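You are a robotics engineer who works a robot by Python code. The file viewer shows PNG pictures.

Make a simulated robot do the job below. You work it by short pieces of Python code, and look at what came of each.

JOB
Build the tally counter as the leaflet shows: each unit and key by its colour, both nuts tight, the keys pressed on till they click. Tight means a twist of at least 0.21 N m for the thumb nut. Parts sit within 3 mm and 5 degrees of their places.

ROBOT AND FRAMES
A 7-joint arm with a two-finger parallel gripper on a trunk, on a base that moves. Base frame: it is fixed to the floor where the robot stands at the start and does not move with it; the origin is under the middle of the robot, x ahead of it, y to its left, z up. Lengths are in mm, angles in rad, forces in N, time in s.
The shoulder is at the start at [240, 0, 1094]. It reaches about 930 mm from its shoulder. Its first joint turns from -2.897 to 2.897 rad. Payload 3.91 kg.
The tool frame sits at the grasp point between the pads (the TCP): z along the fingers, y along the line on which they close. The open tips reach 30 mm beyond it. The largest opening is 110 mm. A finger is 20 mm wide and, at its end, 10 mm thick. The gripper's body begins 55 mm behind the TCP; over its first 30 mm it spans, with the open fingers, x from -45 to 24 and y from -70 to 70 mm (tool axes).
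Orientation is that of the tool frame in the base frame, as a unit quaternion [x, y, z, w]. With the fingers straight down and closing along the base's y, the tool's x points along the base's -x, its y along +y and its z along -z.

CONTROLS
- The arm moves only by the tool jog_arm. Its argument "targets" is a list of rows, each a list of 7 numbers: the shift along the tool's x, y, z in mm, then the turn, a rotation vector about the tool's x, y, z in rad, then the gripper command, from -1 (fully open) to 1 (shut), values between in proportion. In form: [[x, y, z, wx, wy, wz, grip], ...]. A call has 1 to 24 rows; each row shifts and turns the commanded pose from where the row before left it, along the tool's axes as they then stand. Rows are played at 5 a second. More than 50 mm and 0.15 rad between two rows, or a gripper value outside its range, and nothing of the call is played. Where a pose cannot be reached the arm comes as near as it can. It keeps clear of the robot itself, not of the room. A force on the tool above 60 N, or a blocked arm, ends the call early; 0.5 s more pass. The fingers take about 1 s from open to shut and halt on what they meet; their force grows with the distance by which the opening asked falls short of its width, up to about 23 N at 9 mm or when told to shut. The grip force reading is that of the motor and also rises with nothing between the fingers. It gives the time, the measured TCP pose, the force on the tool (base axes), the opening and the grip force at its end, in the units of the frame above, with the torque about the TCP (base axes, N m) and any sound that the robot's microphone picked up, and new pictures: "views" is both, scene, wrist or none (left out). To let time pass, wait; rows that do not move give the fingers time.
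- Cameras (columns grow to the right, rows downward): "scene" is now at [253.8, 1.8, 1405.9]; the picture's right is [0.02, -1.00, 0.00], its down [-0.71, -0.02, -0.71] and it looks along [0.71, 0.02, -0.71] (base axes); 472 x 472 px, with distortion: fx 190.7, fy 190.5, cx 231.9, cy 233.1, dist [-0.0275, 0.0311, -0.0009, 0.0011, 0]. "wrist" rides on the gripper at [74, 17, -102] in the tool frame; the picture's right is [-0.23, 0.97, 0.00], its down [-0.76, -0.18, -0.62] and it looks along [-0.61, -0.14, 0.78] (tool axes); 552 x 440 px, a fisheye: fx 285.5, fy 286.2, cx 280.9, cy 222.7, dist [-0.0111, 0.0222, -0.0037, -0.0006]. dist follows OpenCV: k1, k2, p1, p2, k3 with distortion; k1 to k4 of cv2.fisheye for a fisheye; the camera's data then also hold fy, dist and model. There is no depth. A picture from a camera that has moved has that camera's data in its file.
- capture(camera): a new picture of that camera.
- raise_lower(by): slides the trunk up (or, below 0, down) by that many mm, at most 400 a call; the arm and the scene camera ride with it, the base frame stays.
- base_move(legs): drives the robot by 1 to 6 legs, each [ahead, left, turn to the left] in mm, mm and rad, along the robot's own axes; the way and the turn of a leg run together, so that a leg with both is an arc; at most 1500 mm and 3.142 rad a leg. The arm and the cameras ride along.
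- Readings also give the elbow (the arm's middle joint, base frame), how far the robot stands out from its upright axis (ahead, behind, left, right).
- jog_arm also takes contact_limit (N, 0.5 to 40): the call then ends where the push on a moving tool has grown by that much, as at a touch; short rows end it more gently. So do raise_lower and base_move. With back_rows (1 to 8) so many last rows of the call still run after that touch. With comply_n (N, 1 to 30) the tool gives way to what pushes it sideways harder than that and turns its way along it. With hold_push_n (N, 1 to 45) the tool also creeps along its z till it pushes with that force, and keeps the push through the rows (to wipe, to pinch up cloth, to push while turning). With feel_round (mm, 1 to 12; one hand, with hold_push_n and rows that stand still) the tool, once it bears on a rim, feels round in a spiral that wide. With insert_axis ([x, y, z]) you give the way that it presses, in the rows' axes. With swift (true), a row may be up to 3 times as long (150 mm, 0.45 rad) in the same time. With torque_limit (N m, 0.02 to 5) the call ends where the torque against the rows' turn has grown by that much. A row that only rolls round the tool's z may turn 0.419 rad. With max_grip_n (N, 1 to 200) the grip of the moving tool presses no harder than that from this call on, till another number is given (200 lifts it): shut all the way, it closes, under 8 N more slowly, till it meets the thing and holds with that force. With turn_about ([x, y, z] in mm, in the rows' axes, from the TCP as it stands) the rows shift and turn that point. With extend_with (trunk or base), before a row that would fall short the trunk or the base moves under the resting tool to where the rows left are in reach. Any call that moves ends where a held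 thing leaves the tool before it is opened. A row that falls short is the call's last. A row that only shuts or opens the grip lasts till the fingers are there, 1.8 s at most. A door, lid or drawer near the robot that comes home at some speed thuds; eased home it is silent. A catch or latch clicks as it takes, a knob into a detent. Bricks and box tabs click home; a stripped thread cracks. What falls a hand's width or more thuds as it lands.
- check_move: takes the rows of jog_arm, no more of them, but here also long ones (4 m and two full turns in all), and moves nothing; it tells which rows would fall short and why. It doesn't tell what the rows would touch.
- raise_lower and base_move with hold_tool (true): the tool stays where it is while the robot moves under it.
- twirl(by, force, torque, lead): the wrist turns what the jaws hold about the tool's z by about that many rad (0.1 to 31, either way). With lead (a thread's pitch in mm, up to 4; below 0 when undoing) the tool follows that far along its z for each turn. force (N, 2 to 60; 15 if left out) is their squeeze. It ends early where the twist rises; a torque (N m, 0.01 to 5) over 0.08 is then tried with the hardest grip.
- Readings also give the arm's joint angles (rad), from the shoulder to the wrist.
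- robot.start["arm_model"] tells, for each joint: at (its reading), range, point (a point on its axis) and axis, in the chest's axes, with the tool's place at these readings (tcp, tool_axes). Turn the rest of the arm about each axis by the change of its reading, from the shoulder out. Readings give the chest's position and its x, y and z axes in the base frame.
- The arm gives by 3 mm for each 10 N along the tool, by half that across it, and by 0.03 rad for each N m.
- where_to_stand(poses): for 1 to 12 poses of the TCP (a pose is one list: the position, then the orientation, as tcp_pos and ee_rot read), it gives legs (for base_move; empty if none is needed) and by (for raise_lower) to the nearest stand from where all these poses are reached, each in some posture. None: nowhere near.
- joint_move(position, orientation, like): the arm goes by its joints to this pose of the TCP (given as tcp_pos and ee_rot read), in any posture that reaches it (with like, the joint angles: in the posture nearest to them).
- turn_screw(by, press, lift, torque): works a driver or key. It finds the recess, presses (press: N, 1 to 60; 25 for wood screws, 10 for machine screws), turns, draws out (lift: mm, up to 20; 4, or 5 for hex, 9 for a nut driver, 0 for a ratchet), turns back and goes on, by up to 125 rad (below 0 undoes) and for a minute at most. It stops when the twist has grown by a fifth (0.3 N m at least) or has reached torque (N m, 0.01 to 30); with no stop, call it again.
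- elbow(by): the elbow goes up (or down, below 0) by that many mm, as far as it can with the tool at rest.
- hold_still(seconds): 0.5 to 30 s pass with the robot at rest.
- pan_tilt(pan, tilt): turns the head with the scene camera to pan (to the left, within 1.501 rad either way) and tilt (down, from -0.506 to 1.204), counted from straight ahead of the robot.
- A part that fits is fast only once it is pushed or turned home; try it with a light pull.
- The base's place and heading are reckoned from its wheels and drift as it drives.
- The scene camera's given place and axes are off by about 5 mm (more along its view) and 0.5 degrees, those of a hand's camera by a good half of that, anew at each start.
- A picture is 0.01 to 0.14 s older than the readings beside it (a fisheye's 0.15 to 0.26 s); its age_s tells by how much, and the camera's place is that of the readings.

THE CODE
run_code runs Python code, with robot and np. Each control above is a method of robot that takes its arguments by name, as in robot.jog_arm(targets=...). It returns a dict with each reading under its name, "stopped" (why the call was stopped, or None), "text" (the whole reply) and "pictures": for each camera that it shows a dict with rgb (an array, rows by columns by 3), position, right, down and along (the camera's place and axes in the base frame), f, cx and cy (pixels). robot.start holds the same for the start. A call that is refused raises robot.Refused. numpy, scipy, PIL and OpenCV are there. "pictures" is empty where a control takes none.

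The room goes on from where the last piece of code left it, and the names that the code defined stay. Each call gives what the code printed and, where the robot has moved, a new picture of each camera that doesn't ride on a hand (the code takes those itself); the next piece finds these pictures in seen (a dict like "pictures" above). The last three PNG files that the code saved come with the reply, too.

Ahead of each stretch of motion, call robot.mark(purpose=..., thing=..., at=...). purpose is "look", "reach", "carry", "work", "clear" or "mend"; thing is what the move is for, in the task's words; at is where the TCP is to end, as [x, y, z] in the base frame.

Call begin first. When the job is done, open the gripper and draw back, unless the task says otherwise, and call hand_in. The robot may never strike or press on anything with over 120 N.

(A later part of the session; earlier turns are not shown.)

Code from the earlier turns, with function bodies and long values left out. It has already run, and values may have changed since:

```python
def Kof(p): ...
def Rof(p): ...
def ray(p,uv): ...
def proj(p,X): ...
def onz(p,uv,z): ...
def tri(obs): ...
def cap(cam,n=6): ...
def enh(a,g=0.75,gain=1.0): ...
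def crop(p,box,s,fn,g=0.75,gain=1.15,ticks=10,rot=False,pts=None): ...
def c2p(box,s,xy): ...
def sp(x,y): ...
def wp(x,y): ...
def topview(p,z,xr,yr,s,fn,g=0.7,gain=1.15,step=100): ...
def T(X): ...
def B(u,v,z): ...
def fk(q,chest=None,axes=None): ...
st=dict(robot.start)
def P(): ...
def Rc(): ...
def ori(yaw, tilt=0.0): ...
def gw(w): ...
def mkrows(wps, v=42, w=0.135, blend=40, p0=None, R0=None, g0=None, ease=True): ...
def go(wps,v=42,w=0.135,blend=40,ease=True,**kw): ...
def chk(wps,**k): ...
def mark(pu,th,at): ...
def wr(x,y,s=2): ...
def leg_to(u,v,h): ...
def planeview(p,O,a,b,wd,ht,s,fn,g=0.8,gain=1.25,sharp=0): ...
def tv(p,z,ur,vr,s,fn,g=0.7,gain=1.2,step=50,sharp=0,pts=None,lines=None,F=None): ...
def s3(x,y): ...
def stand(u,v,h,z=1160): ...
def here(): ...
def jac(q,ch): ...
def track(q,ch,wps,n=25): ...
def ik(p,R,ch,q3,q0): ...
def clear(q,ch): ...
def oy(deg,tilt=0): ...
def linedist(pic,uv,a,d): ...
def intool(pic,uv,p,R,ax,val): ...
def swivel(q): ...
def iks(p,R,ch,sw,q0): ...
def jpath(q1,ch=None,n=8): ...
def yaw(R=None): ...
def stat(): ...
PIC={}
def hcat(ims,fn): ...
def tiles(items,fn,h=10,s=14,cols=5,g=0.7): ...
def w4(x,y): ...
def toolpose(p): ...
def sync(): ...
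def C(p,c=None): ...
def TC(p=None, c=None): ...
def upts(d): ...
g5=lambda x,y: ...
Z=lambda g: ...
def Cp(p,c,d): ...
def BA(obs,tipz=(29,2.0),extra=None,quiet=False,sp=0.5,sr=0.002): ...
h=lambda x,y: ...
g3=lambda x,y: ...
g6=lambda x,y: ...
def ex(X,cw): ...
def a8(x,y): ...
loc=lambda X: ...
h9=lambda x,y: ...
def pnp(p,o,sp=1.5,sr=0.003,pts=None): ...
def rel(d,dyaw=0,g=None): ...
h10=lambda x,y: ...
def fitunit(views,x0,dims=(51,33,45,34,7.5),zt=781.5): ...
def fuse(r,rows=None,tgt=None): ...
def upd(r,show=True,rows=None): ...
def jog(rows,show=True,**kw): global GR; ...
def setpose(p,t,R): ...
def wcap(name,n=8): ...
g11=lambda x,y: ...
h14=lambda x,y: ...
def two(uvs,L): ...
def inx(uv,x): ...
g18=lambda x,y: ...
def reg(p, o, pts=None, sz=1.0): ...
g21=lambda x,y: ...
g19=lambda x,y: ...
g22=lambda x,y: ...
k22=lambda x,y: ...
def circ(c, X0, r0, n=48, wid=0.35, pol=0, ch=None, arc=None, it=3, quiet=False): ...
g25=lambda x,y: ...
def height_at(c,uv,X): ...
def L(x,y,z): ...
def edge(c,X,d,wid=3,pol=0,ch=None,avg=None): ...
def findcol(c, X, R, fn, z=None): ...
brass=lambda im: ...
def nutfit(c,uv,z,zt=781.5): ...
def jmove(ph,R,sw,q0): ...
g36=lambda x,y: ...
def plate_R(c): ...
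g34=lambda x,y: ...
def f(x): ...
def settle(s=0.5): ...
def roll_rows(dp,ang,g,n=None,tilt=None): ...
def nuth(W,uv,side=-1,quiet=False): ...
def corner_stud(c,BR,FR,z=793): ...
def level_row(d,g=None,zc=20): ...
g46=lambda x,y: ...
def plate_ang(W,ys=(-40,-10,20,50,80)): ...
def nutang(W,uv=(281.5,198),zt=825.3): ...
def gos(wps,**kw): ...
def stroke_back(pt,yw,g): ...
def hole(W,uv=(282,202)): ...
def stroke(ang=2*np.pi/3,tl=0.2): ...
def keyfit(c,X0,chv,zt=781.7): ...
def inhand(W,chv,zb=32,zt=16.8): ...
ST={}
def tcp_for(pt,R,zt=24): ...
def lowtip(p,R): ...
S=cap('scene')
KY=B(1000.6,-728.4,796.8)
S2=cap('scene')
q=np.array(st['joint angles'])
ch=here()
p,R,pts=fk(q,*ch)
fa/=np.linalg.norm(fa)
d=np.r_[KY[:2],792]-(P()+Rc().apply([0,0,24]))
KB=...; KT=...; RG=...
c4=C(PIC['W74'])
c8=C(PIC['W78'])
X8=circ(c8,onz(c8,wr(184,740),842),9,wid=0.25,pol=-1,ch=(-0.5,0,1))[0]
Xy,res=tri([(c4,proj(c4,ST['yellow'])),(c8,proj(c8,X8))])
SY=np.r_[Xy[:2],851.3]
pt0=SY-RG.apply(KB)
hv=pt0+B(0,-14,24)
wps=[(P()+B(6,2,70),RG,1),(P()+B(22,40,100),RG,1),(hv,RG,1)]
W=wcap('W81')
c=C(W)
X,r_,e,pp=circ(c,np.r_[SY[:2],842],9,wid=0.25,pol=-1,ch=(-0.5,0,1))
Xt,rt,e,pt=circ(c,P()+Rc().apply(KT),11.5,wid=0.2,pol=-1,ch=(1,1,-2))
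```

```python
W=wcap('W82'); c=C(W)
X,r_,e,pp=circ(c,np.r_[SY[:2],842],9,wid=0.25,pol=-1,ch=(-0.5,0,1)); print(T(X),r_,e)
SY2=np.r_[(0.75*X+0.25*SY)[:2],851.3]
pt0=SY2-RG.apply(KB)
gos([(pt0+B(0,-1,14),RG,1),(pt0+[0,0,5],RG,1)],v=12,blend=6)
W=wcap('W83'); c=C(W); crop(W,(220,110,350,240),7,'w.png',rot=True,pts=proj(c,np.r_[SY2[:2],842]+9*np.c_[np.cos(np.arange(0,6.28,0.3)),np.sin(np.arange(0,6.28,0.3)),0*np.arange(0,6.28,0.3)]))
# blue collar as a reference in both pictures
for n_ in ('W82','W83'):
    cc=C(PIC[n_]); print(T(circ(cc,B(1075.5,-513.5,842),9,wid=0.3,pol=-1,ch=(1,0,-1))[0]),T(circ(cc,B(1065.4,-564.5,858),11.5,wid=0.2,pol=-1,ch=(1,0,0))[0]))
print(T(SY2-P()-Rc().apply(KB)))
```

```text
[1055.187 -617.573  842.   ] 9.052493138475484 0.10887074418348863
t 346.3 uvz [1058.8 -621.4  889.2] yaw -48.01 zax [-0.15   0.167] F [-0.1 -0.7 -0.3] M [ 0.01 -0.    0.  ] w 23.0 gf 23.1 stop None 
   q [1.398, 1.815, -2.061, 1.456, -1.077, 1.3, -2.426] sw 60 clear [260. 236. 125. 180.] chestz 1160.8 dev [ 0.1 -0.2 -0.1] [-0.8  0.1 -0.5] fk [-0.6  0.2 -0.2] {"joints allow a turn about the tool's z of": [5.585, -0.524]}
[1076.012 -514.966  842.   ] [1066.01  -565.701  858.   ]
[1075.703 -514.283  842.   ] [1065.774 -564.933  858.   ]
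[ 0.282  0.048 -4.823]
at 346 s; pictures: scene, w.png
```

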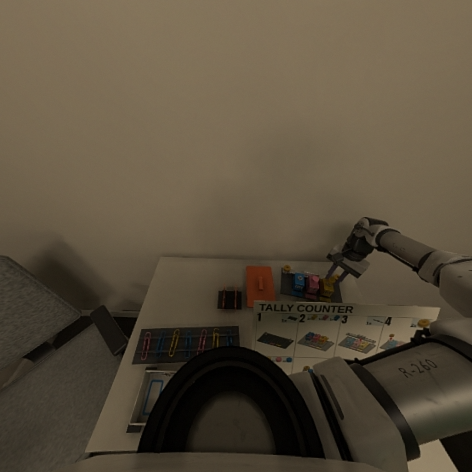

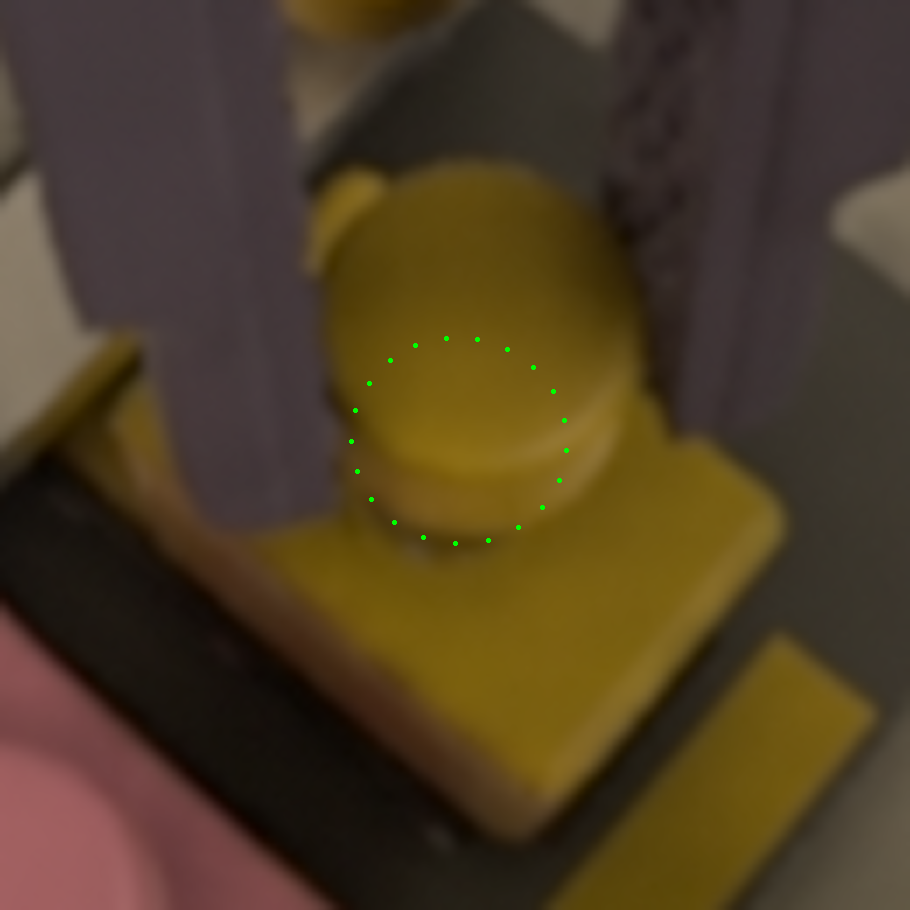

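```python
mark('work','yellow key',pt0-[0,0,9])
rows=[rel(B(0,0.4,-2.5))]+[rel([0,0,-1.7])]*8
r=jog(rows,contact_limit=9); print(r.get('heard'))
W=wcap('W84'); c=C(W); crop(W,(220,110,350,240),7,'w2.png',rot=True)
print(T(P()+Rc().apply(KB)))
```

```text
t 348.3 uvz [1058.8 -620.6  874.1] yaw -48.02 zax [-0.15   0.169] F [-1.8  3.7  5.1] M [ 0.13 -0.02 -0.03] w 23.0 gf 22.6 stop None 
   q [1.391, 1.791, -2.072, 1.445, -1.091, 1.285, -2.428] sw 60 clear [257. 228. 115. 182.] chestz 1161.0 dev [0.2 0.5 2.1] [-0.3  0.9  2.1] fk [0.1 0.2 1.9] {"joints allow a turn about the tool's z of": [5.585, -0.524], 'heard': 'snap'}
snap
[1054.86  -616.412  841.105]
at 348 s; pictures: scene, w2.png
```

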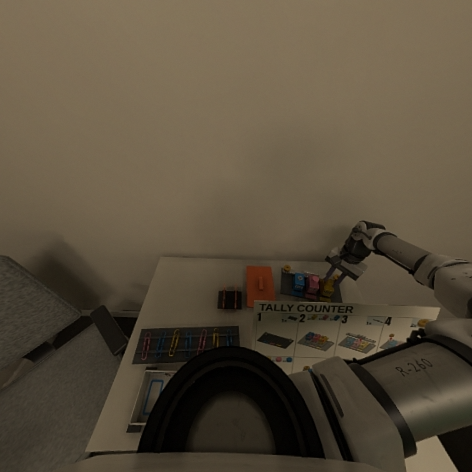

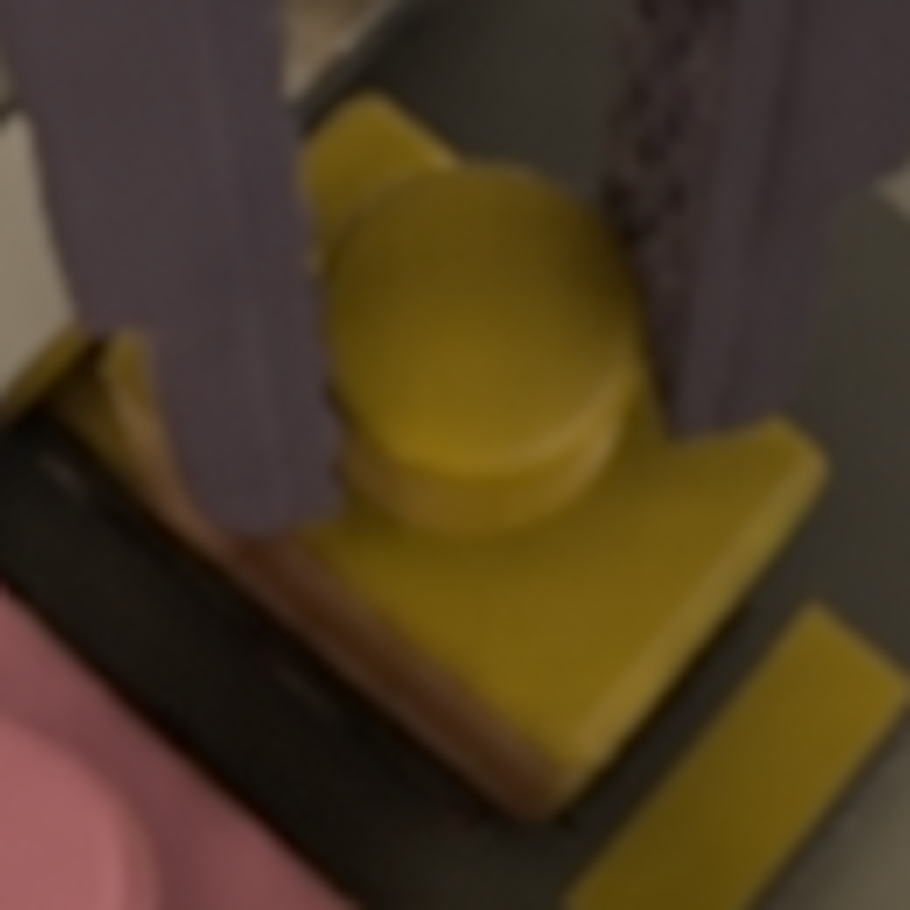

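```python
r=jog([rel([0,0,1.4])]*3+[Z(1),Z(1)])
print([k for k in PIC])
print({k:(T(PIC[k]['position']).round()) for k in PIC if 'position' in PIC[k]})
```

```text
t 349.4 uvz [1058.8 -620.4  877.7] yaw -48.02 zax [-0.15   0.169] F [-0.3  2.3 -2.6] M [ 0.1  -0.05 -0.01] w 23.0 gf 22.8 stop None 
   q [1.393, 1.792, -2.072, 1.449, -1.091, 1.285, -2.426] sw 60 clear [257. 228. 115. 182.] chestz 1160.8 dev [ 0.3  0.3 -1.4] [-0.1  0.6 -1.4] fk [-0.6  0.2 -2.3] {'mean force': [-1.71, 2.69, -1.4], "joints allow a turn about the tool's z of": [5.585, -0.524]}
['W3', 'W4', 'S3', 'S4', 'W5', 'W6', 'W7', 'S7', 'W8', 'W9', 'W10', 'W11', 'S11', 'W12', 'W13', 'W14', 'W15', 'W16', 'S16', 'W17', 'S17', 'W18', 'W19', 'W20', 'S20', 'W21', 'W22', 'W23', 'W24', 'W25', 'W26', 'W27', 'W28', 'W29', 'W30', 'W31', 'W32', 'W33', 'W34', 'W35', 'W36', 'W37', 'W38', 'W39', 'W40', 'W41', 'W42', 'W43', 'W44', 'W45', 'W46', 'W47', 'W48', 'W49', 'W50', 'W51', 'W52', 'W53', 'W54', 'W55', 'W56', 'W57', 'W58', 'W59', 'W60', 'W61', 'W62', 'W63', 'W64', 'W65', 'W66', 'W67', 'W68', 'W69', 'W70', 'W71', 'W72', 'W73', 'W74', 'W75', 'W76', 'W77', 'W78', 'W79', 'W80', 'W81', 'W82', 'W83', 'W84']
{'W3': array([ 850., -446., 1277.]), 'W4': array([1010.,   -9.,  999.]), 'S3': array([ 601., -250., 1471.]), 'S4': array([ 602., -250., 1471.]), 'W5': array([1066.,  -74.,  970.]), 'W6': array([1065.,  -74.,  925.]), 'W7': array([1102., -485.,  995.]), 'S7': array([ 602., -250., 1471.]), 'W8': array([1097., -507.,  948.]), 'W9': array([1096., -506.,  942.]), 'W10': array([1097., -505.,  934.]), 'W11': array([1061., -259.,  974.]), 'S11': array([ 601., -250., 1471.]), 'W12': array([1061., -261.,  926.]), 'W13': array([1112., -440.,  988.]), 'W14': array([1108., -454.,  945.]), 'W15': array([1109., -453.,  935.]), 'W16':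 array([ 913., -454., 1233.]), 'S16': array([ 601., -250., 1471.]), 'W17': array([ 764., -455., 1232.]), 'S17': array([ 452., -250., 1470.]), 'W18': array([ 692., -446.,  977.]), 'W19': array([ 688., -439.,  930.]), 'W20': array([1043., -553., 1252.]), 'S20': array([ 630., -249., 1471.]), 'W21': array([1122., -653., 1008.]), 'W22': array([1124., -656.,  952.]), 'W23': array([1124., -656.,  941.]), 'W24': array([1124., -656.,  941.]), 'W25': array([1033.,   -4.,  979.]), 'W26': array([1034.,   -4.,  923.]), 'W27': array([1117., -480., 1011.]), 'W28': array([1148., -504.,  967.]), 'W29': array([1149., -504.,  941.]), 'W30': array([1149., -504.,  941.]), 'W31': array([ 937., -143., 1114.]), 'W32': array([ 715., -143., 1115.]), 'W33': array([ 724., -170.,  964.]), 'W34': array([ 731., -172.,  916.]), 'W35': array([1005., -144., 1111.]), 'W36': array([1070., -588.,  996.]), 'W37': array([1067., -606.,  959.]), 'W38': array([1068., -606.,  952.]), 'W39': array([1156., -708.,  949.]), 'W40': array([1156., -708.,  950.]), 'W41': array([1023., -702.,  946.]), 'W42': array([1023., -702.,  947.]), 'W43': array([1134., -615.,  944.]), 'W44': array([1125., -745.,  943.]), 'W45': array([1125., -745.,  941.]), 'W46': array([1133., -740.,  947.]), 'W47': array([1129., -743.,  945.]), 'W48': array([1117., -748.,  944.]), 'W49': array([1109., -750.,  945.]), 'W50': array([1104., -751.,  945.]), 'W51': array([1093., -752.,  945.]), 'W52': array([1108., -750.,  942.]), 'W53': array([1106., -751.,  941.]), 'W54': array([1063., -746.,  942.]), 'W55': array([1063., -746.,  942.]), 'W56': array([ 730., -160., 1111.]), 'W57': array([ 646., -251.,  963.]), 'W58': array([ 634., -257.,  916.]), 'W59': array([1001., -162., 1111.]), 'W60': array([1060., -474., 1002.]), 'W61': array([1063., -471.,  959.]),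 'W62': array([1064., -470.,  948.]), 'W63': array([1178., -416.,  946.]), 'W64': array([1193., -432.,  944.]), 'W65': array([1062., -449.,  943.]), 'W66': array([1065., -446.,  938.]), 'W67': array([1084., -421.,  939.]), 'W68': array([1096., -413.,  939.]), 'W69': array([1138., -403.,  940.]), 'W70': array([1174., -414.,  941.]), 'W71': array([1051.,  -50.,  981.]), 'W72': array([1052.,  -51.,  916.]), 'W73': array([1051.,  -50.,  916.]), 'W74': array([ 997., -528., 1022.]), 'W75': array([ 997., -530.,  992.]), 'W76': array([ 997., -531.,  978.]), 'W77': array([ 997., -531.,  980.]), 'W78': array([ 985., -685., 1002.]), 'W79': array([ 985., -685.,  932.]), 'W80': array([ 985., -685.,  931.]), 'W81': array([1038., -586., 1025.]), 'W82': array([1038., -586., 1025.]), 'W83': array([1039., -574., 1005.]), 'W84': array([1039., -573.,  990.])}
at 349 s; pictures: scene
```

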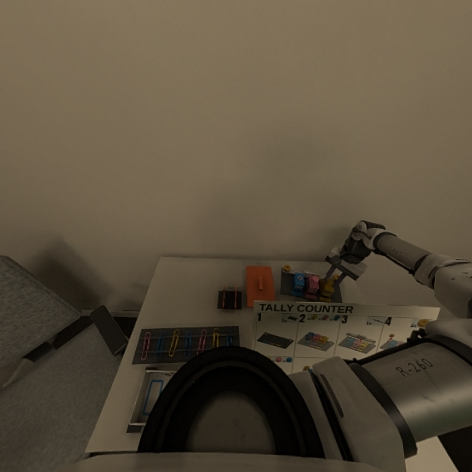

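```python
r=jog([rel([0,0,1.1]),Z(1),Z(1)])
crop(PIC['W18'],(0,0,552,440),2,'w.png',rot=True)
crop(PIC['S17'],(0,0,472,472),2,'s.png',ticks=50)
for n_ in ('W16','W17','W18','W19','W20','W21'):
    w_=PIC[n_]; print(n_,T(w_['tcp']).round(),round(yaw(w_['R'])))
```

```text
t 350.1 uvz [1058.9 -620.3  878.2] yaw -48.03 zax [-0.15  0.17] F [ 0.2  3.1 -4.5] M [ 0.07 -0.01 -0.02] w 23.0 gf 23.2 stop None 
   q [1.391, 1.792, -2.072, 1.449, -1.091, 1.286, -2.426] sw 60 clear [256. 228. 115. 182.] chestz 1160.8 dev [ 0.3  0.2 -1.7] [ 0.   0.4 -1.7] fk [-0.   0.8 -2.9] {'mean force': [-0.74, 2.47, -3.78], "joints allow a turn about the tool's z of": [5.585, -0.524]}
W16 [ 900. -529. 1130.] -87
W17 [ 751. -530. 1129.] -87
W18 [ 680. -520.  875.] -86
W19 [ 680. -515.  828.] -83
W20 [ 967. -555. 1150.] -165
W21 [1054. -620.  906.] 167
at 350 s; pictures: scene, w.png, s.png
```

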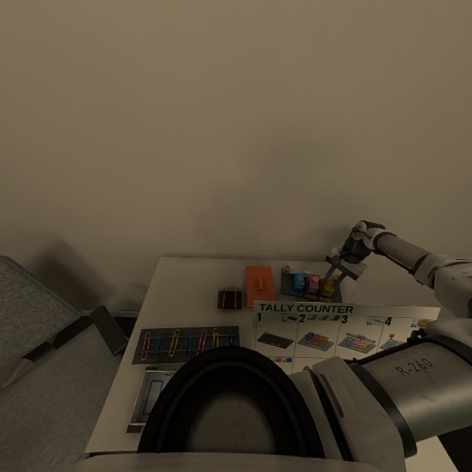

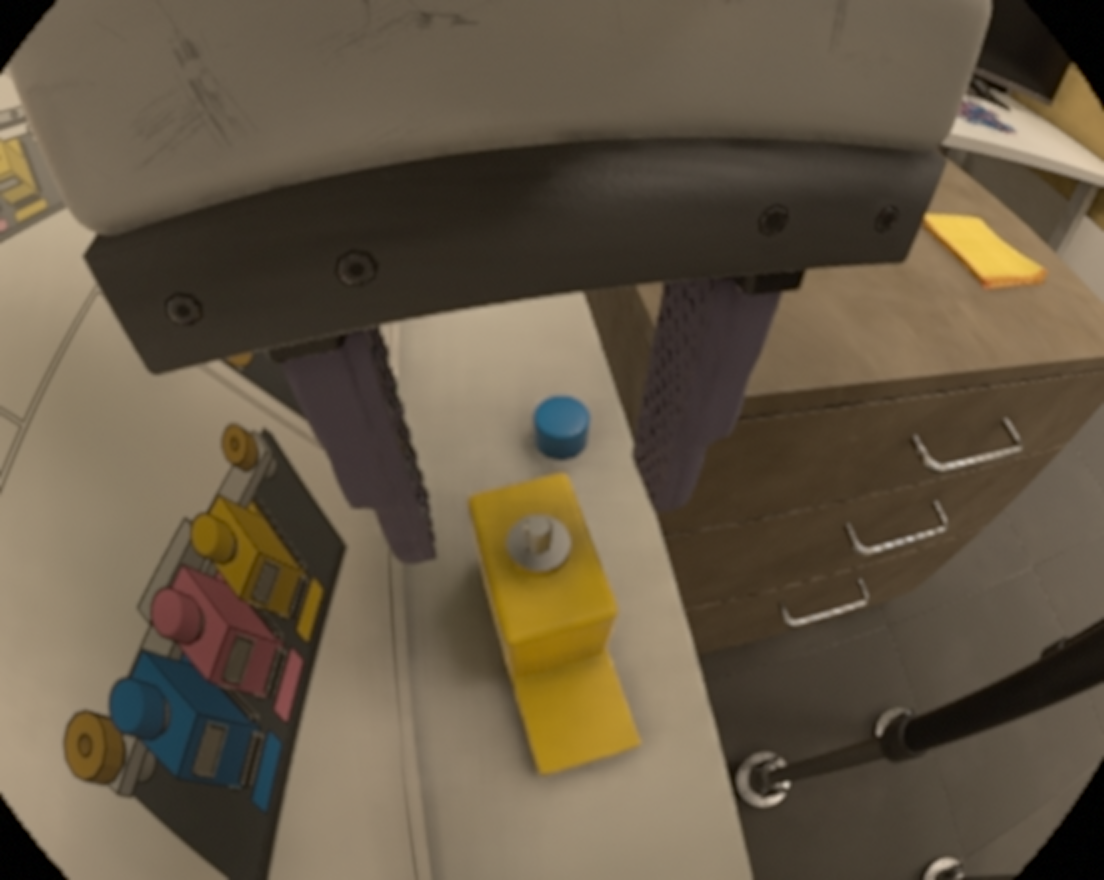

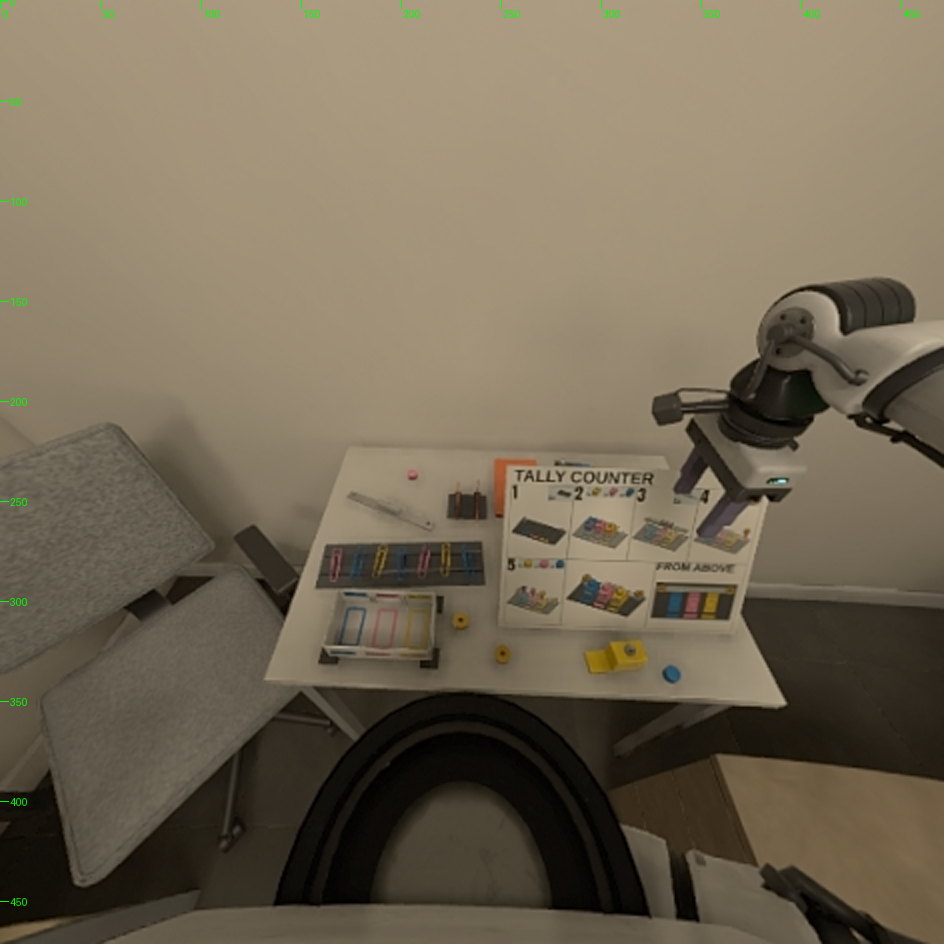

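```python
S=seen['scene']
print(T(onz(S,(369.5,444),793)),T(onz(C(S),(369.5,444),793)))
c18=C(PIC['W18']); print(T(onz(c18,wr(562,418),797)), 'S17',T(onz(C(PIC['S17']),(336,336.5),793)))
print('cab top corner',[T(onz(C(PIC['S17']),(358,377),z)).round() for z in (700,800,900)], T(tri([(C(PIC['S17']),(358,377)),(c18,wr(690,404))])[0]))
print(st['robot x, y, heading'],T(np.r_[st['robot x, y, heading'][:2],0]))
q=np.array(st['joint angles']); ch=here()
for su in (230,200,170,140,110):
    chs=stand(su,-255,0.01)
    for sw in (60,70,80):
        o=[]
        for z in (814,950,1100):
            qq=iks(B(662,-591,z),oy(-86),chs,sw,[2,1.7,-1.9,2.2,-1.6,1.2,-2]); o.append(qq.round(2))
        print(su,sw,*o)
print('yellow unit ref',iks(B(680,-515,828),oy(-83),stand(197,-252,0),75,[2,1.7,-1.9,2.2,-1.6,1.2,-2]))
```

```text
[ 667.809 -579.426  793.   ] [ 661.865 -596.13   793.   ]
[ 659.201 -589.909  797.   ] S17 [ 657.032 -599.884  793.   ]
cab top corner [array([ 567., -674.,  700.]), array([ 552., -620.,  800.]), array([ 537., -565.,  900.])] [ 563.422 -661.505  714.327]
[491.0, -98.8, 0.362] [ 426.685 -262.265    0.   ]
230 60 [ 1.96  1.82 -2.15  2.12 -1.65  0.96 -1.52] [ 2.1   2.03 -1.84  2.2  -1.33  1.1  -1.65] [ 2.25  2.19 -1.48  2.11 -0.99  1.33 -1.81]
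230 70 [ 2.03  1.68 -2.05  2.12 -1.73  1.11 -1.54] [ 2.14  1.87 -1.75  2.2  -1.42  1.26 -1.62] [ 2.22  2.04 -1.41  2.11 -1.09  1.46 -1.73]
230 80 [ 2.1   1.55 -1.96  2.12 -1.8   1.26 -1.57] [ 2.16  1.72 -1.66  2.2  -1.5   1.41 -1.6 ] [ 2.19  1.89 -1.33  2.11 -1.18  1.6  -1.66]
200 60 [ 1.87  1.81 -2.14  2.07 -1.62  0.96 -1.49] [ 2.01  2.02 -1.85  2.15 -1.31  1.11 -1.61] [ 2.14  2.19 -1.51  2.06 -0.99  1.34 -1.76]
200 70 [ 1.95  1.68 -2.04  2.07 -1.7   1.11 -1.51] [ 2.04  1.87 -1.75  2.15 -1.41  1.26 -1.58] [ 2.13  2.04 -1.43  2.06 -1.1   1.47 -1.68]
200 80 [ 2.01  1.54 -1.95  2.07 -1.78  1.26 -1.53] [ 2.07  1.72 -1.67  2.15 -1.5   1.41 -1.56] [ 2.1   1.89 -1.35  2.06 -1.19  1.6  -1.62]
170 60 [ 1.79  1.8  -2.14  2.01 -1.59  0.96 -1.47] [ 1.92  2.01 -1.86  2.09 -1.3   1.12 -1.59] [ 2.04  2.18 -1.55  2.01 -1.    1.34 -1.72]
170 70 [ 1.86  1.68 -2.03  2.01 -1.68  1.11 -1.48] [ 1.96  1.86 -1.76  2.09 -1.4   1.26 -1.55] [ 2.03  2.03 -1.46  2.01 -1.1   1.47 -1.65]
170 80 [ 1.92  1.54 -1.93  2.01 -1.76  1.26 -1.51] [ 1.98  1.72 -1.67  2.09 -1.49  1.41 -1.53] [ 2.01  1.89 -1.37  2.01 -1.2   1.61 -1.59]
140 60 [ 1.71  1.8  -2.13  1.95 -1.55  0.97 -1.46] [ 1.83  2.   -1.88  2.03 -1.28  1.13 -1.56] [ 1.94  2.18 -1.58  1.95 -1.    1.35 -1.69]
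140 70 [ 1.78  1.67 -2.02  1.95 -1.65  1.11 -1.47] [ 1.87  1.86 -1.77  2.03 -1.39  1.27 -1.53] [ 1.93  2.03 -1.49  1.95 -1.11  1.48 -1.62]
140 80 [ 1.84  1.54 -1.92  1.95 -1.74  1.26 -1.49] [ 1.89  1.71 -1.67  2.03 -1.49  1.42 -1.51] [ 1.91  1.89 -1.4   1.95 -1.21  1.61 -1.56]
110 60 [ 1.63  1.79 -2.13  1.88 -1.52  0.98 -1.46] [ 1.74  1.99 -1.89  1.96 -1.27  1.14 -1.55] [ 1.84  2.17 -1.62  1.88 -1.01  1.36 -1.67]
110 70 [ 1.7   1.66 -2.02  1.88 -1.62  1.12 -1.46] [ 1.78  1.85 -1.78  1.96 -1.38  1.28 -1.51] [ 1.84  2.03 -1.52  1.88 -1.12  1.49 -1.6 ]
110 80 [ 1.76  1.53 -1.91  1.88 -1.72  1.26 -1.48] [ 1.81  1.71 -1.68  1.96 -1.48  1.42 -1.49] [ 1.83  1.89 -1.42  1.88 -1.22  1.62 -1.55]
yellow unit ref [ 1.88   1.643 -1.992  2.231 -1.78   1.196 -1.317]
at 350 s; pictures: none, as the robot has not moved
```

```python
wps=[(np.r_[P()[:2],940],Rc(),gw(40)),(B(1025,-605,1080),oy(-48),None),(B(965,-597,1130),oy(-48),None)]
for qq in track(q,ch,wps,n=3): print(qq.round(2),T(fk(qq,*ch)[0]).round(),round(swivel(qq)),clear(qq,ch))
chk(wps)
mark('clear','yellow key',np.r_[P()[:2],940])
jog([rel([0,0,-1],g=gw(40))],show=False)
mark('reach','blue key',B(661,-593,814))
go(wps)
```

```text
[ 1.4   1.83 -2.05  1.46 -1.07  1.31 -2.43] [1059. -620.  897.] 60 [261. 240. 130. 179.]
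[ 1.41  1.86 -2.03  1.47 -1.05  1.34 -2.43] [1059. -620.  918.] 60 [263. 252. 146. 176.]
[ 1.42  1.89 -2.    1.48 -1.03  1.36 -2.43] [1059. -620.  940.] 60 [264. 264. 162. 172.]
[ 1.5   1.99 -1.94  1.6  -1.02  1.33 -2.39] [1048. -615.  987.] 58 [267. 310. 198. 152.]
[ 1.58  2.1  -1.86  1.69 -1.    1.31 -2.36] [1036. -610. 1033.] 57 [268. 354. 233. 136.]
[ 1.67  2.19 -1.78  1.76 -0.98  1.3  -2.35] [1025. -605. 1080.] 55 [268. 394. 270. 131.]
[ 1.74  2.23 -1.73  1.8  -0.95  1.31 -2.37] [1005. -602. 1097.] 55 [268. 416. 280. 119.]
[ 1.82  2.26 -1.68  1.84 -0.92  1.32 -2.39] [ 985. -600. 1113.] 54 [268. 436. 291. 112.]
[ 1.9   2.29 -1.62  1.87 -0.89  1.34 -2.42] [ 965. -597. 1130.] 54 [268. 456. 302. 111.]
9 rows: every row is in reach
t 353.1 uvz [ 965.1 -596.9 1130.2] yaw -48.0 zax [ 0.    -0.001] F [ 0.2 -0.8 -0.6] M [-0.02  0.01  0.02] w 39.9 gf 0.0 stop None 
   q [1.866, 1.92, -1.36, 1.874, -1.175, 1.656, -2.231] sw 80 clear [268. 387. 289. 112.] chestz 1161.1 dev [0.2 0.2 0.5] [-0.1 -0.1 -0.3] fk [-0.1  0.   0.4] {"joints allow a turn about the tool's z of": [0.175, -0.873]}
at 353 s; pictures: scene
```

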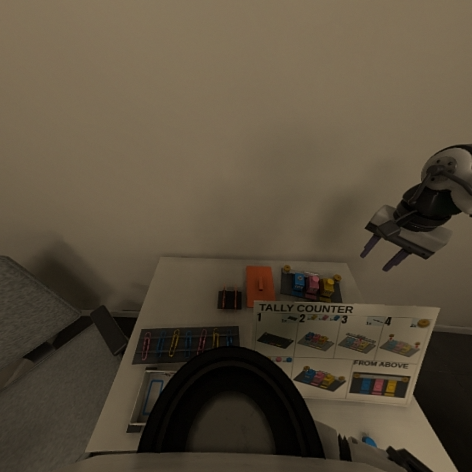

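```python
W=wcap('W85'); PIC['S85']=cap('scene')
r=upd(robot.base_move(legs=[[-257,6,0]])); print(st['robot x, y, heading'],T(np.r_[st['robot x, y, heading'][:2],0]))
S=cap('scene'); PIC['S86']=S; W=wcap('W86'); c=C(W)
blue=lambda im:(im[...,2]>im[...,0]+15)
print(T(findcol(C(S),B(661,-594,790),40,blue)[0]),T(findcol(c,B(661,-594,792),40,blue)[0]))
crop(W,(0,0,552,440),2,'w.png',rot=True)
```

```text
t 355.5 uvz [ 709.3 -593.4 1130. ] yaw -48.0 zax [-0.003 -0.001] F [ 0.5  0.5 -0.1] M [0.03 0.03 0.02] w 39.9 gf 0.0 stop None 
   q [1.864, 1.92, -1.363, 1.873, -1.173, 1.656, -2.231] sw 80 clear [490. 602. 350. 210.] chestz 1160.6 dev [-1.1  0.4 -0.9] [ 1.1 -0.4  0.9] fk [-0.2  0.5 -0.9] {}
[249.7, -183.4, 0.366] [ 171.014 -258.341    0.   ]
[ 661.507 -596.364  790.   ] [ 661.46 -592.64  792.  ]
at 355 s; pictures: scene, w.png
```

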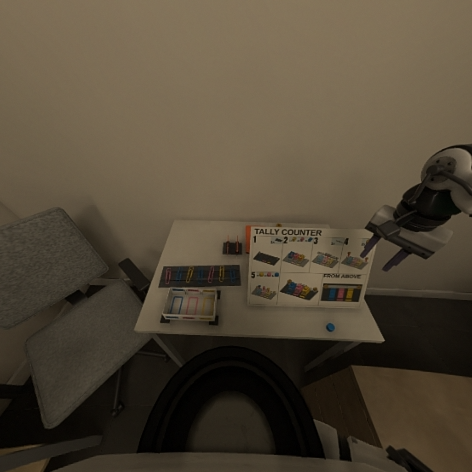

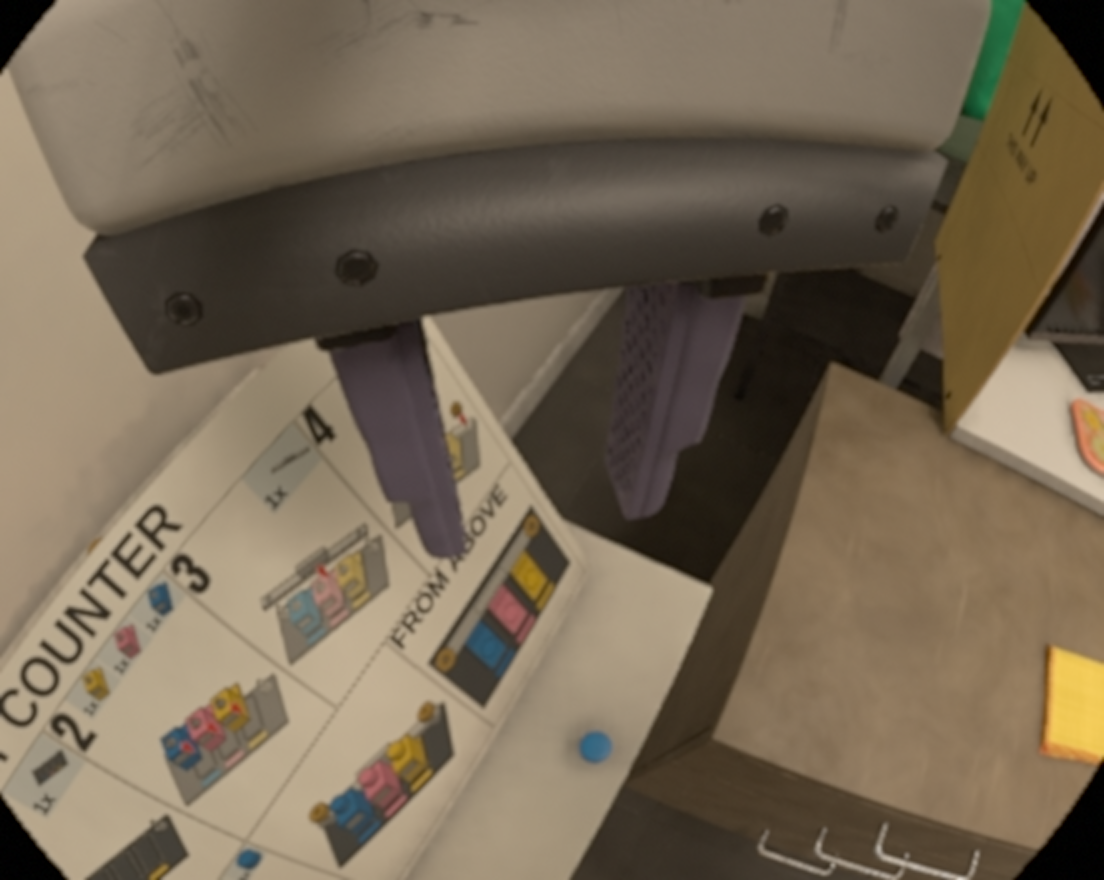

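```python
wps=[(B(665,-593,960),oy(-48),None),(B(661,-593,868),oy(-48),None)]
chk(wps+[(B(661,-593,814),oy(-48),None)])
q=np.array(st['joint angles']); ch=here()
for qq in track(q,ch,wps+[(B(661,-593,814),oy(-48),None)],n=2): print(qq.round(2),T(fk(qq,*ch)[2][3]).round(),round(swivel(qq)),clear(qq,ch))
gos(wps)
W=wcap('W87'); c=C(W); crop(W,(0,0,552,440),2,'w.png',rot=True)
X0=findcol(c,B(661,-594,792),40,blue)[0]; X0[2]=797
KBl,pts=keyfit(c,X0,[(-1,0.3,1),(-1,0,1)])
crop(W,(240,115,320,195),10,'w2.png',rot=True,pts=pts)
```

```text
10 rows: every row is in reach
[ 1.93  1.82 -1.49  2.01 -1.31  1.54 -2.21] [ 326. -595. 1252.] 80 [490. 605. 299. 189.]
[ 1.98  1.72 -1.65  2.09 -1.48  1.43 -2.19] [ 306. -598. 1212.] 80 [490. 603. 266. 167.]
[ 1.97  1.67 -1.74  2.09 -1.57  1.37 -2.18] [ 308. -601. 1189.] 80 [490. 590. 246. 146.]
[ 1.95  1.61 -1.83  2.07 -1.66  1.32 -2.17] [ 311. -603. 1165.] 80 [490. 576. 225. 126.]
[ 1.94  1.57 -1.89  2.04 -1.72  1.29 -2.17] [ 315. -604. 1150.] 80 [490. 565. 212. 113.]
[ 1.93  1.54 -1.93  2.02 -1.77  1.26 -2.17] [ 319. -604. 1135.] 80 [490. 555. 199. 100.]
t 357.5 uvz [ 661.  -592.4  868.3] yaw -47.95 zax [-0.002 -0.001] F [ 0.5  0.9 -0.6] M [ 0.01  0.02 -0.04] w 39.9 gf 0.0 stop None 
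   q [1.953, 1.606, -1.834, 2.066, -1.667, 1.325, -2.173] sw 80 clear [491. 576. 226. 127.] chestz 1161.9 dev [0.3 0.8 0.7] [-0.3 -0.4 -0.5] fk [-0.7 -0.4  0.5] {"joints allow a turn about the tool's z of": [5.411, -0.698]}
top [ 661.195 -591.172  797.   ] 11.48 0.06 foot [ 661.431 -591.38   781.7  ] 11.34 0.1 -> [ 661.412 -591.557  796.007]
at 358 s; pictures: scene, w.png, w2.png
```

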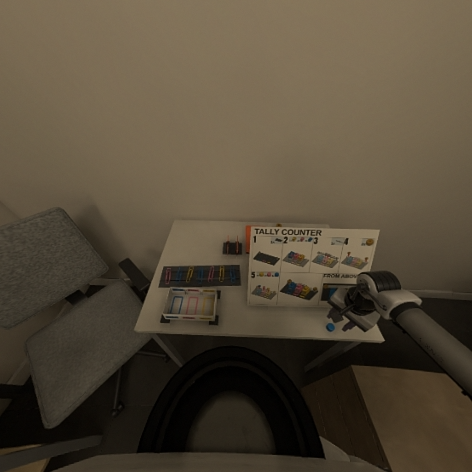

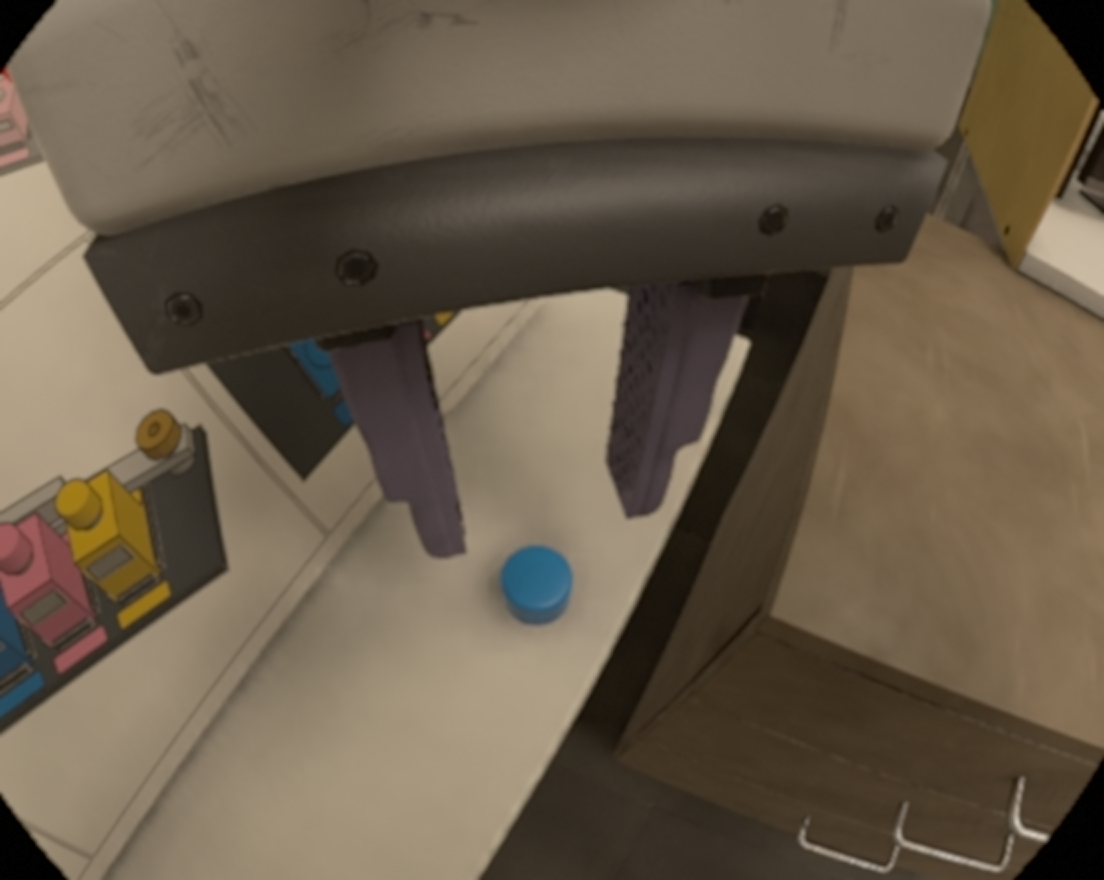

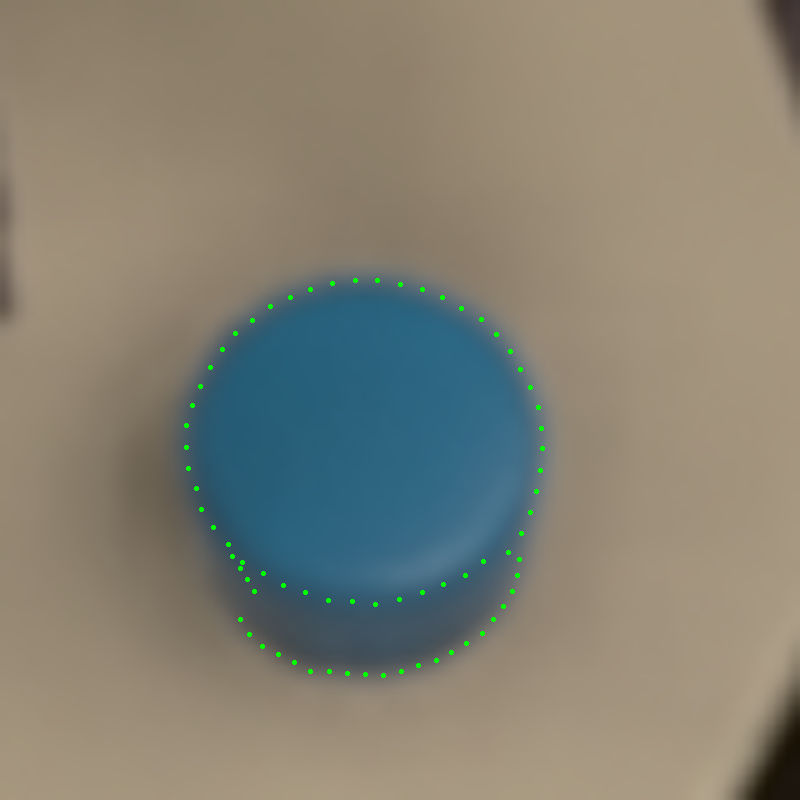

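```python
gos([(B(661.3,-591.3,838),oy(-48),None),(B(661.3,-591.3,813.5),oy(-48),None)],v=22,blend=10)
W=wcap('W88'); c=C(W); KBl,pts=keyfit(c,B(661.3,-591.3,796.8),[(-1,0.3,1),(-1,0,1)])
d=np.r_[(KBl-P())[:2],0]; print(T(d))
if np.linalg.norm(d)<3:
    jog(([rel(d)] if np.linalg.norm(d)>1.6 else [])+[Z(1)])
W=wcap('W89'); c=C(W); zb=P()[2]-781.7; Xb,Xt,pts=inhand(W,(-1,0,1),zb,zb-15.1); crop(W,(220,130,350,250),7,'w2.png',rot=True,pts=pts)
```

```text
t 359.0 uvz [ 660.7 -591.4  813.4] yaw -47.99 zax [-0.001 -0.   ] F [0.  0.6 1.1] M [ 0.04  0.01 -0.02] w 39.9 gf 0.1 stop None 
   q [1.929, 1.539, -1.941, 2.018, -1.766, 1.257, -2.166] sw 80 clear [491. 556. 200. 101.] chestz 1161.9 dev [-0.8 -0.5 -0.4] [-0.5  0.3  0.1] fk [-1.6 -0.8  0.4] {"joints allow a turn about the tool's z of": [5.585, -0.873]}
top [ 661.356 -590.895  796.8  ] 11.59 0.13 foot [ 661.731 -591.2    781.7  ] 11.52 0.07 -> [ 661.612 -591.348  796.016]
[0.905 0.046 0.   ]
t 360.0 uvz [ 660.5 -591.3  813.3] yaw -47.98 zax [ 0.001 -0.   ] F [-0.1  0.4 -0.4] M [-0.01 -0.01 -0.03] w 22.9 gf 23.3 stop None 
   q [1.93, 1.538, -1.941, 2.019, -1.768, 1.253, -2.166] sw 80 clear [491. 556. 200. 101.] chestz 1161.9 dev [-0.7  0.1 -0.2] [-0.2  0.3 -0. ] fk [-0.6 -0.7  0.3] {'mean force': [-0.03, -0.04, -0.08], "joints allow a turn about the tool's z of": [5.585, -0.873]}
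foot [-0.511 -0.216 31.623] 11.42 0.07 top [-0.668 -0.135 16.523] 11.2 0.05
at 360 s; pictures: scene, w2.png
```

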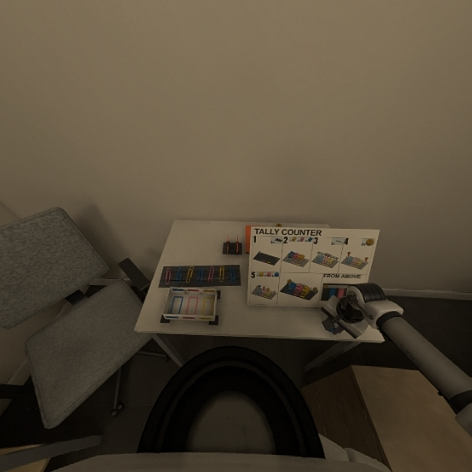

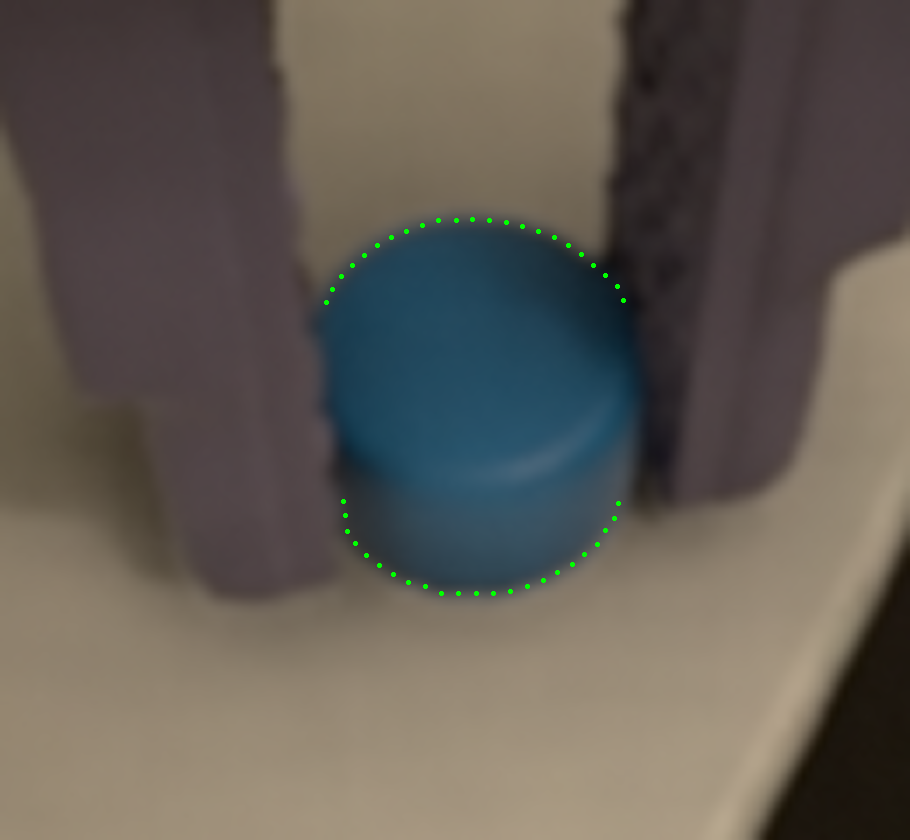

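```python
KB3=np.array([-0.8,-0.2,31.8])
mark('carry','blue key',B(1075,-513,876))
wps=[(B(663,-590,900),oy(-48),1),(B(690,-572,1030),oy(-44),None),(B(765,-535,1130),oy(-36),None)]
chk(wps); go(wps)
r=upd(robot.base_move(legs=[[255,-3,0]])); print(st['robot x, y, heading'],T(np.r_[st['robot x, y, heading'][:2],0]))
W=wcap('W90'); c=C(W); crop(W,(0,0,552,440),2,'w.png',rot=True,pts=proj(c,np.array([B(1075.5,-513.7,842),B(1065.4,-564.3,858),B(1055,-616.4,858)])))
q=np.array(st['joint angles']); ch=here()
for sw in (60,70,80,90): 
    qq=iks(B(1075,-513,875),oy(-25),ch,sw,q); print(sw,qq,clear(qq,ch))
```

```text
10 rows: every row is in reach
t 362.4 uvz [ 764.4 -534.7 1130.7] yaw -36.19 zax [-0. -0.] F [-0.6  0.7  0.2] M [ 0.02 -0.01 -0.01] w 22.9 gf 22.9 stop None 
   q [1.684, 1.911, -1.368, 1.878, -1.185, 1.651, -2.255] sw 80 clear [493. 551. 325. 162.] chestz 1166.4 dev [0.  0.8 1.3] [-0.5 -0.5 -0.7] fk [ 0.7  0.7 -0.4] {"joints allow a turn about the tool's z of": [0.175, -0.698]}
t 364.6 uvz [1025.1 -532.8 1130.7] yaw -36.12 zax [ 0.001 -0.   ] F [1.2 0.1 0.2] M [-0.02  0.02  0.01] w 22.9 gf 23.2 stop None 
   q [1.686, 1.911, -1.368, 1.878, -1.185, 1.651, -2.255] sw 80 clear [268. 341. 284. 155.] chestz 1166.4 dev [-0.   0.5 -0.4] [ 0.1 -0.5  0.4] fk [ 0.7 -0.5 -0.6] {}
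[496.0, -95.3, 0.368] [ 432.586 -260.706    0.   ]
60 [ 1.395  1.863 -2.044  1.857 -1.393  1.047 -2.347] [261. 252. 126. 175.]
70 [ 1.452  1.735 -1.926  1.857 -1.506  1.186 -2.328] [258. 228. 107. 175.]
80 [ 1.494  1.602 -1.817  1.857 -1.611  1.325 -2.326] [240. 207.  84. 175.]
90 [ 1.521  1.465 -1.713  1.857 -1.714  1.464 -2.339] [223. 190.  60. 175.]
at 365 s; pictures: scene, w.png
```

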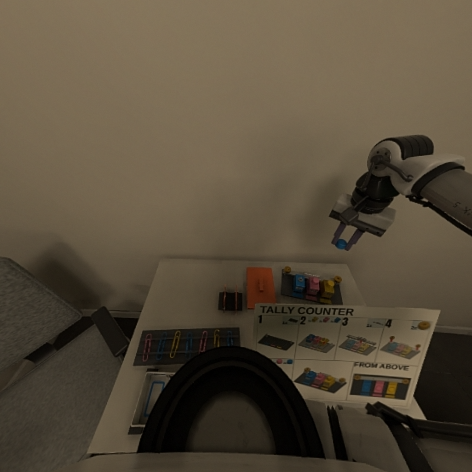

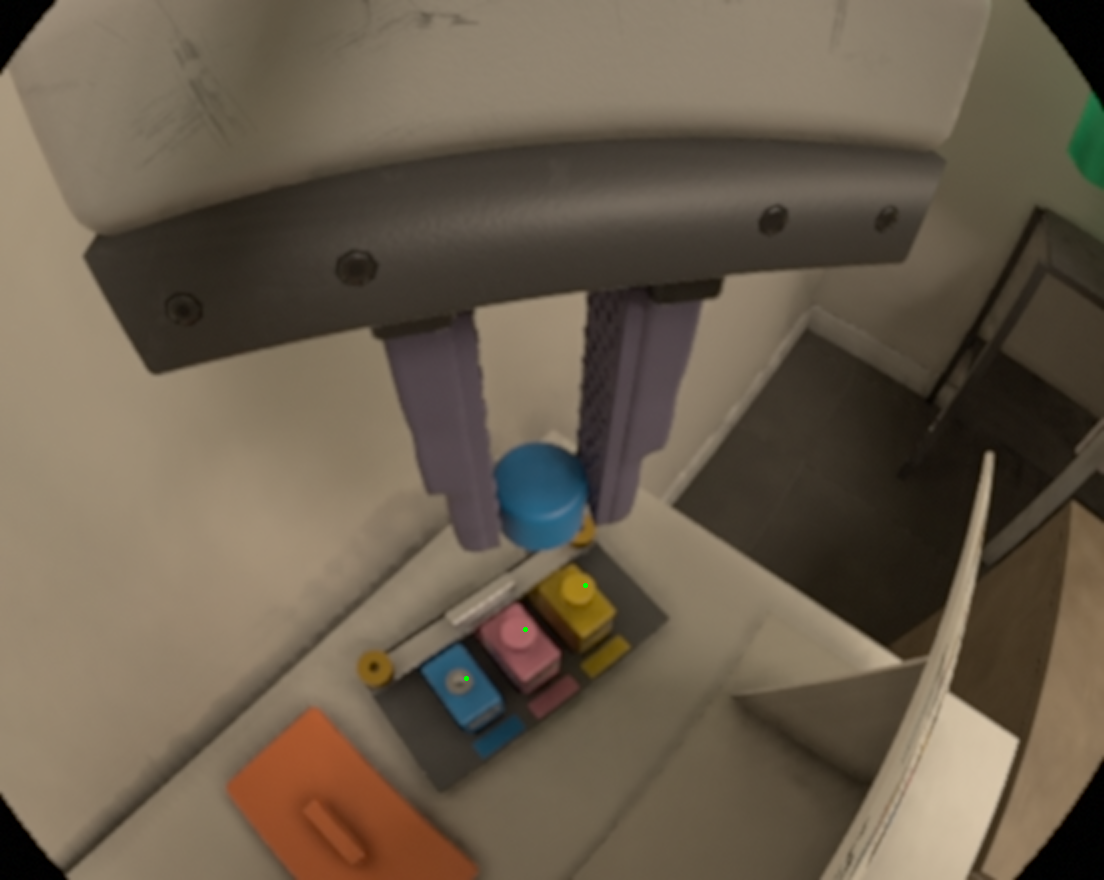

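```python
Xb0=onz(c,wr(459,682),842); print(T(Xb0))
RB=oy(-25); ph=np.r_[(Xb0-RB.apply(KB3))[:2],920]
qh=iks(ph,RB,ch,66,q); jpath(qh,n=4)
jmove(ph,RB,66,qh); settle()
W=wcap('W91'); c=C(W); crop(W,(0,0,552,440),2,'w.png',rot=True)
X0=findcol(c,Xb0,14,lambda im:im[...,0]>im[...,2])[0]
X,r_,e,pp=circ(c,X0,9,wid=0.25,pol=-1,ch=(1,0,-1)); print(T(X0),T(X),r_,e)
crop(W,(220,110,350,240),7,'w2.png',rot=True,pts=np.r_[pp,pts])
```

```text
[1077.485 -508.572  842.   ]
[ 1.686  1.911 -1.368  1.878 -1.185  1.651 -2.255] tcp [1026. -533. 1130.] tilt 0 elb [ 672. -593. 1293.] [268. 341. 284. 155.] 80
[ 1.627  1.896 -1.5    1.879 -1.236  1.534 -2.276] tcp [1048. -529. 1078.] tilt 0 elb [ 692. -596. 1284.] [268. 321. 248. 153.] 77
[ 1.568  1.881 -1.632  1.881 -1.286  1.417 -2.298] tcp [1064. -524. 1025.] tilt 0 elb [ 712. -597. 1274.] [267. 300. 213. 164.] 74
[ 1.51   1.866 -1.765  1.882 -1.337  1.3   -2.319] tcp [1074. -516.  972.] tilt 0 elb [ 732. -597. 1265.] [266. 281. 180. 174.] 70
[ 1.451  1.852 -1.897  1.883 -1.387  1.183 -2.341] tcp [1077. -508.  920.] tilt 0 elb [ 751. -595. 1255.] [263. 262. 149. 177.] 66
t 366.1 uvz [1077.6 -508.5  919.8] yaw -25.05 zax [-0.001  0.002] F [0.1 0.7 0.1] M [-0.   -0.01  0.04] w 22.9 gf 23.4 stop None 
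   q [1.449, 1.845, -1.895, 1.876, -1.388, 1.189, -2.344] sw 66 clear [263. 259. 148. 178.] chestz 1166.2 dev [0.2 1.  0.6] [-0.2 -1.  -0.7] fk [ 0.3 -0.4 -0.6] {}
t 366.6 uvz [1077.7 -508.5  919.9] yaw -25.04 zax [-0.002  0.002] F [-0.1 -0.7  0.1] M [ 0.05  0.01 -0.04] w 22.9 gf 23.0 stop None 
   q [1.449, 1.845, -1.894, 1.876, -1.388, 1.189, -2.344] sw 66 clear [263. 259. 148. 179.] chestz 1166.1 dev [0.2 0.9 0.8] [-0.2 -0.8 -0.6] fk [ 0.7 -0.3 -0.5] {'mean force': [-0.05, 0.14, 0.13]}
[1077.736 -509.564  842.   ] [1077.664 -509.5    842.   ] 9.287134384315348 0.06187236689258491
at 367 s; pictures: scene, w.png, w2.png
```

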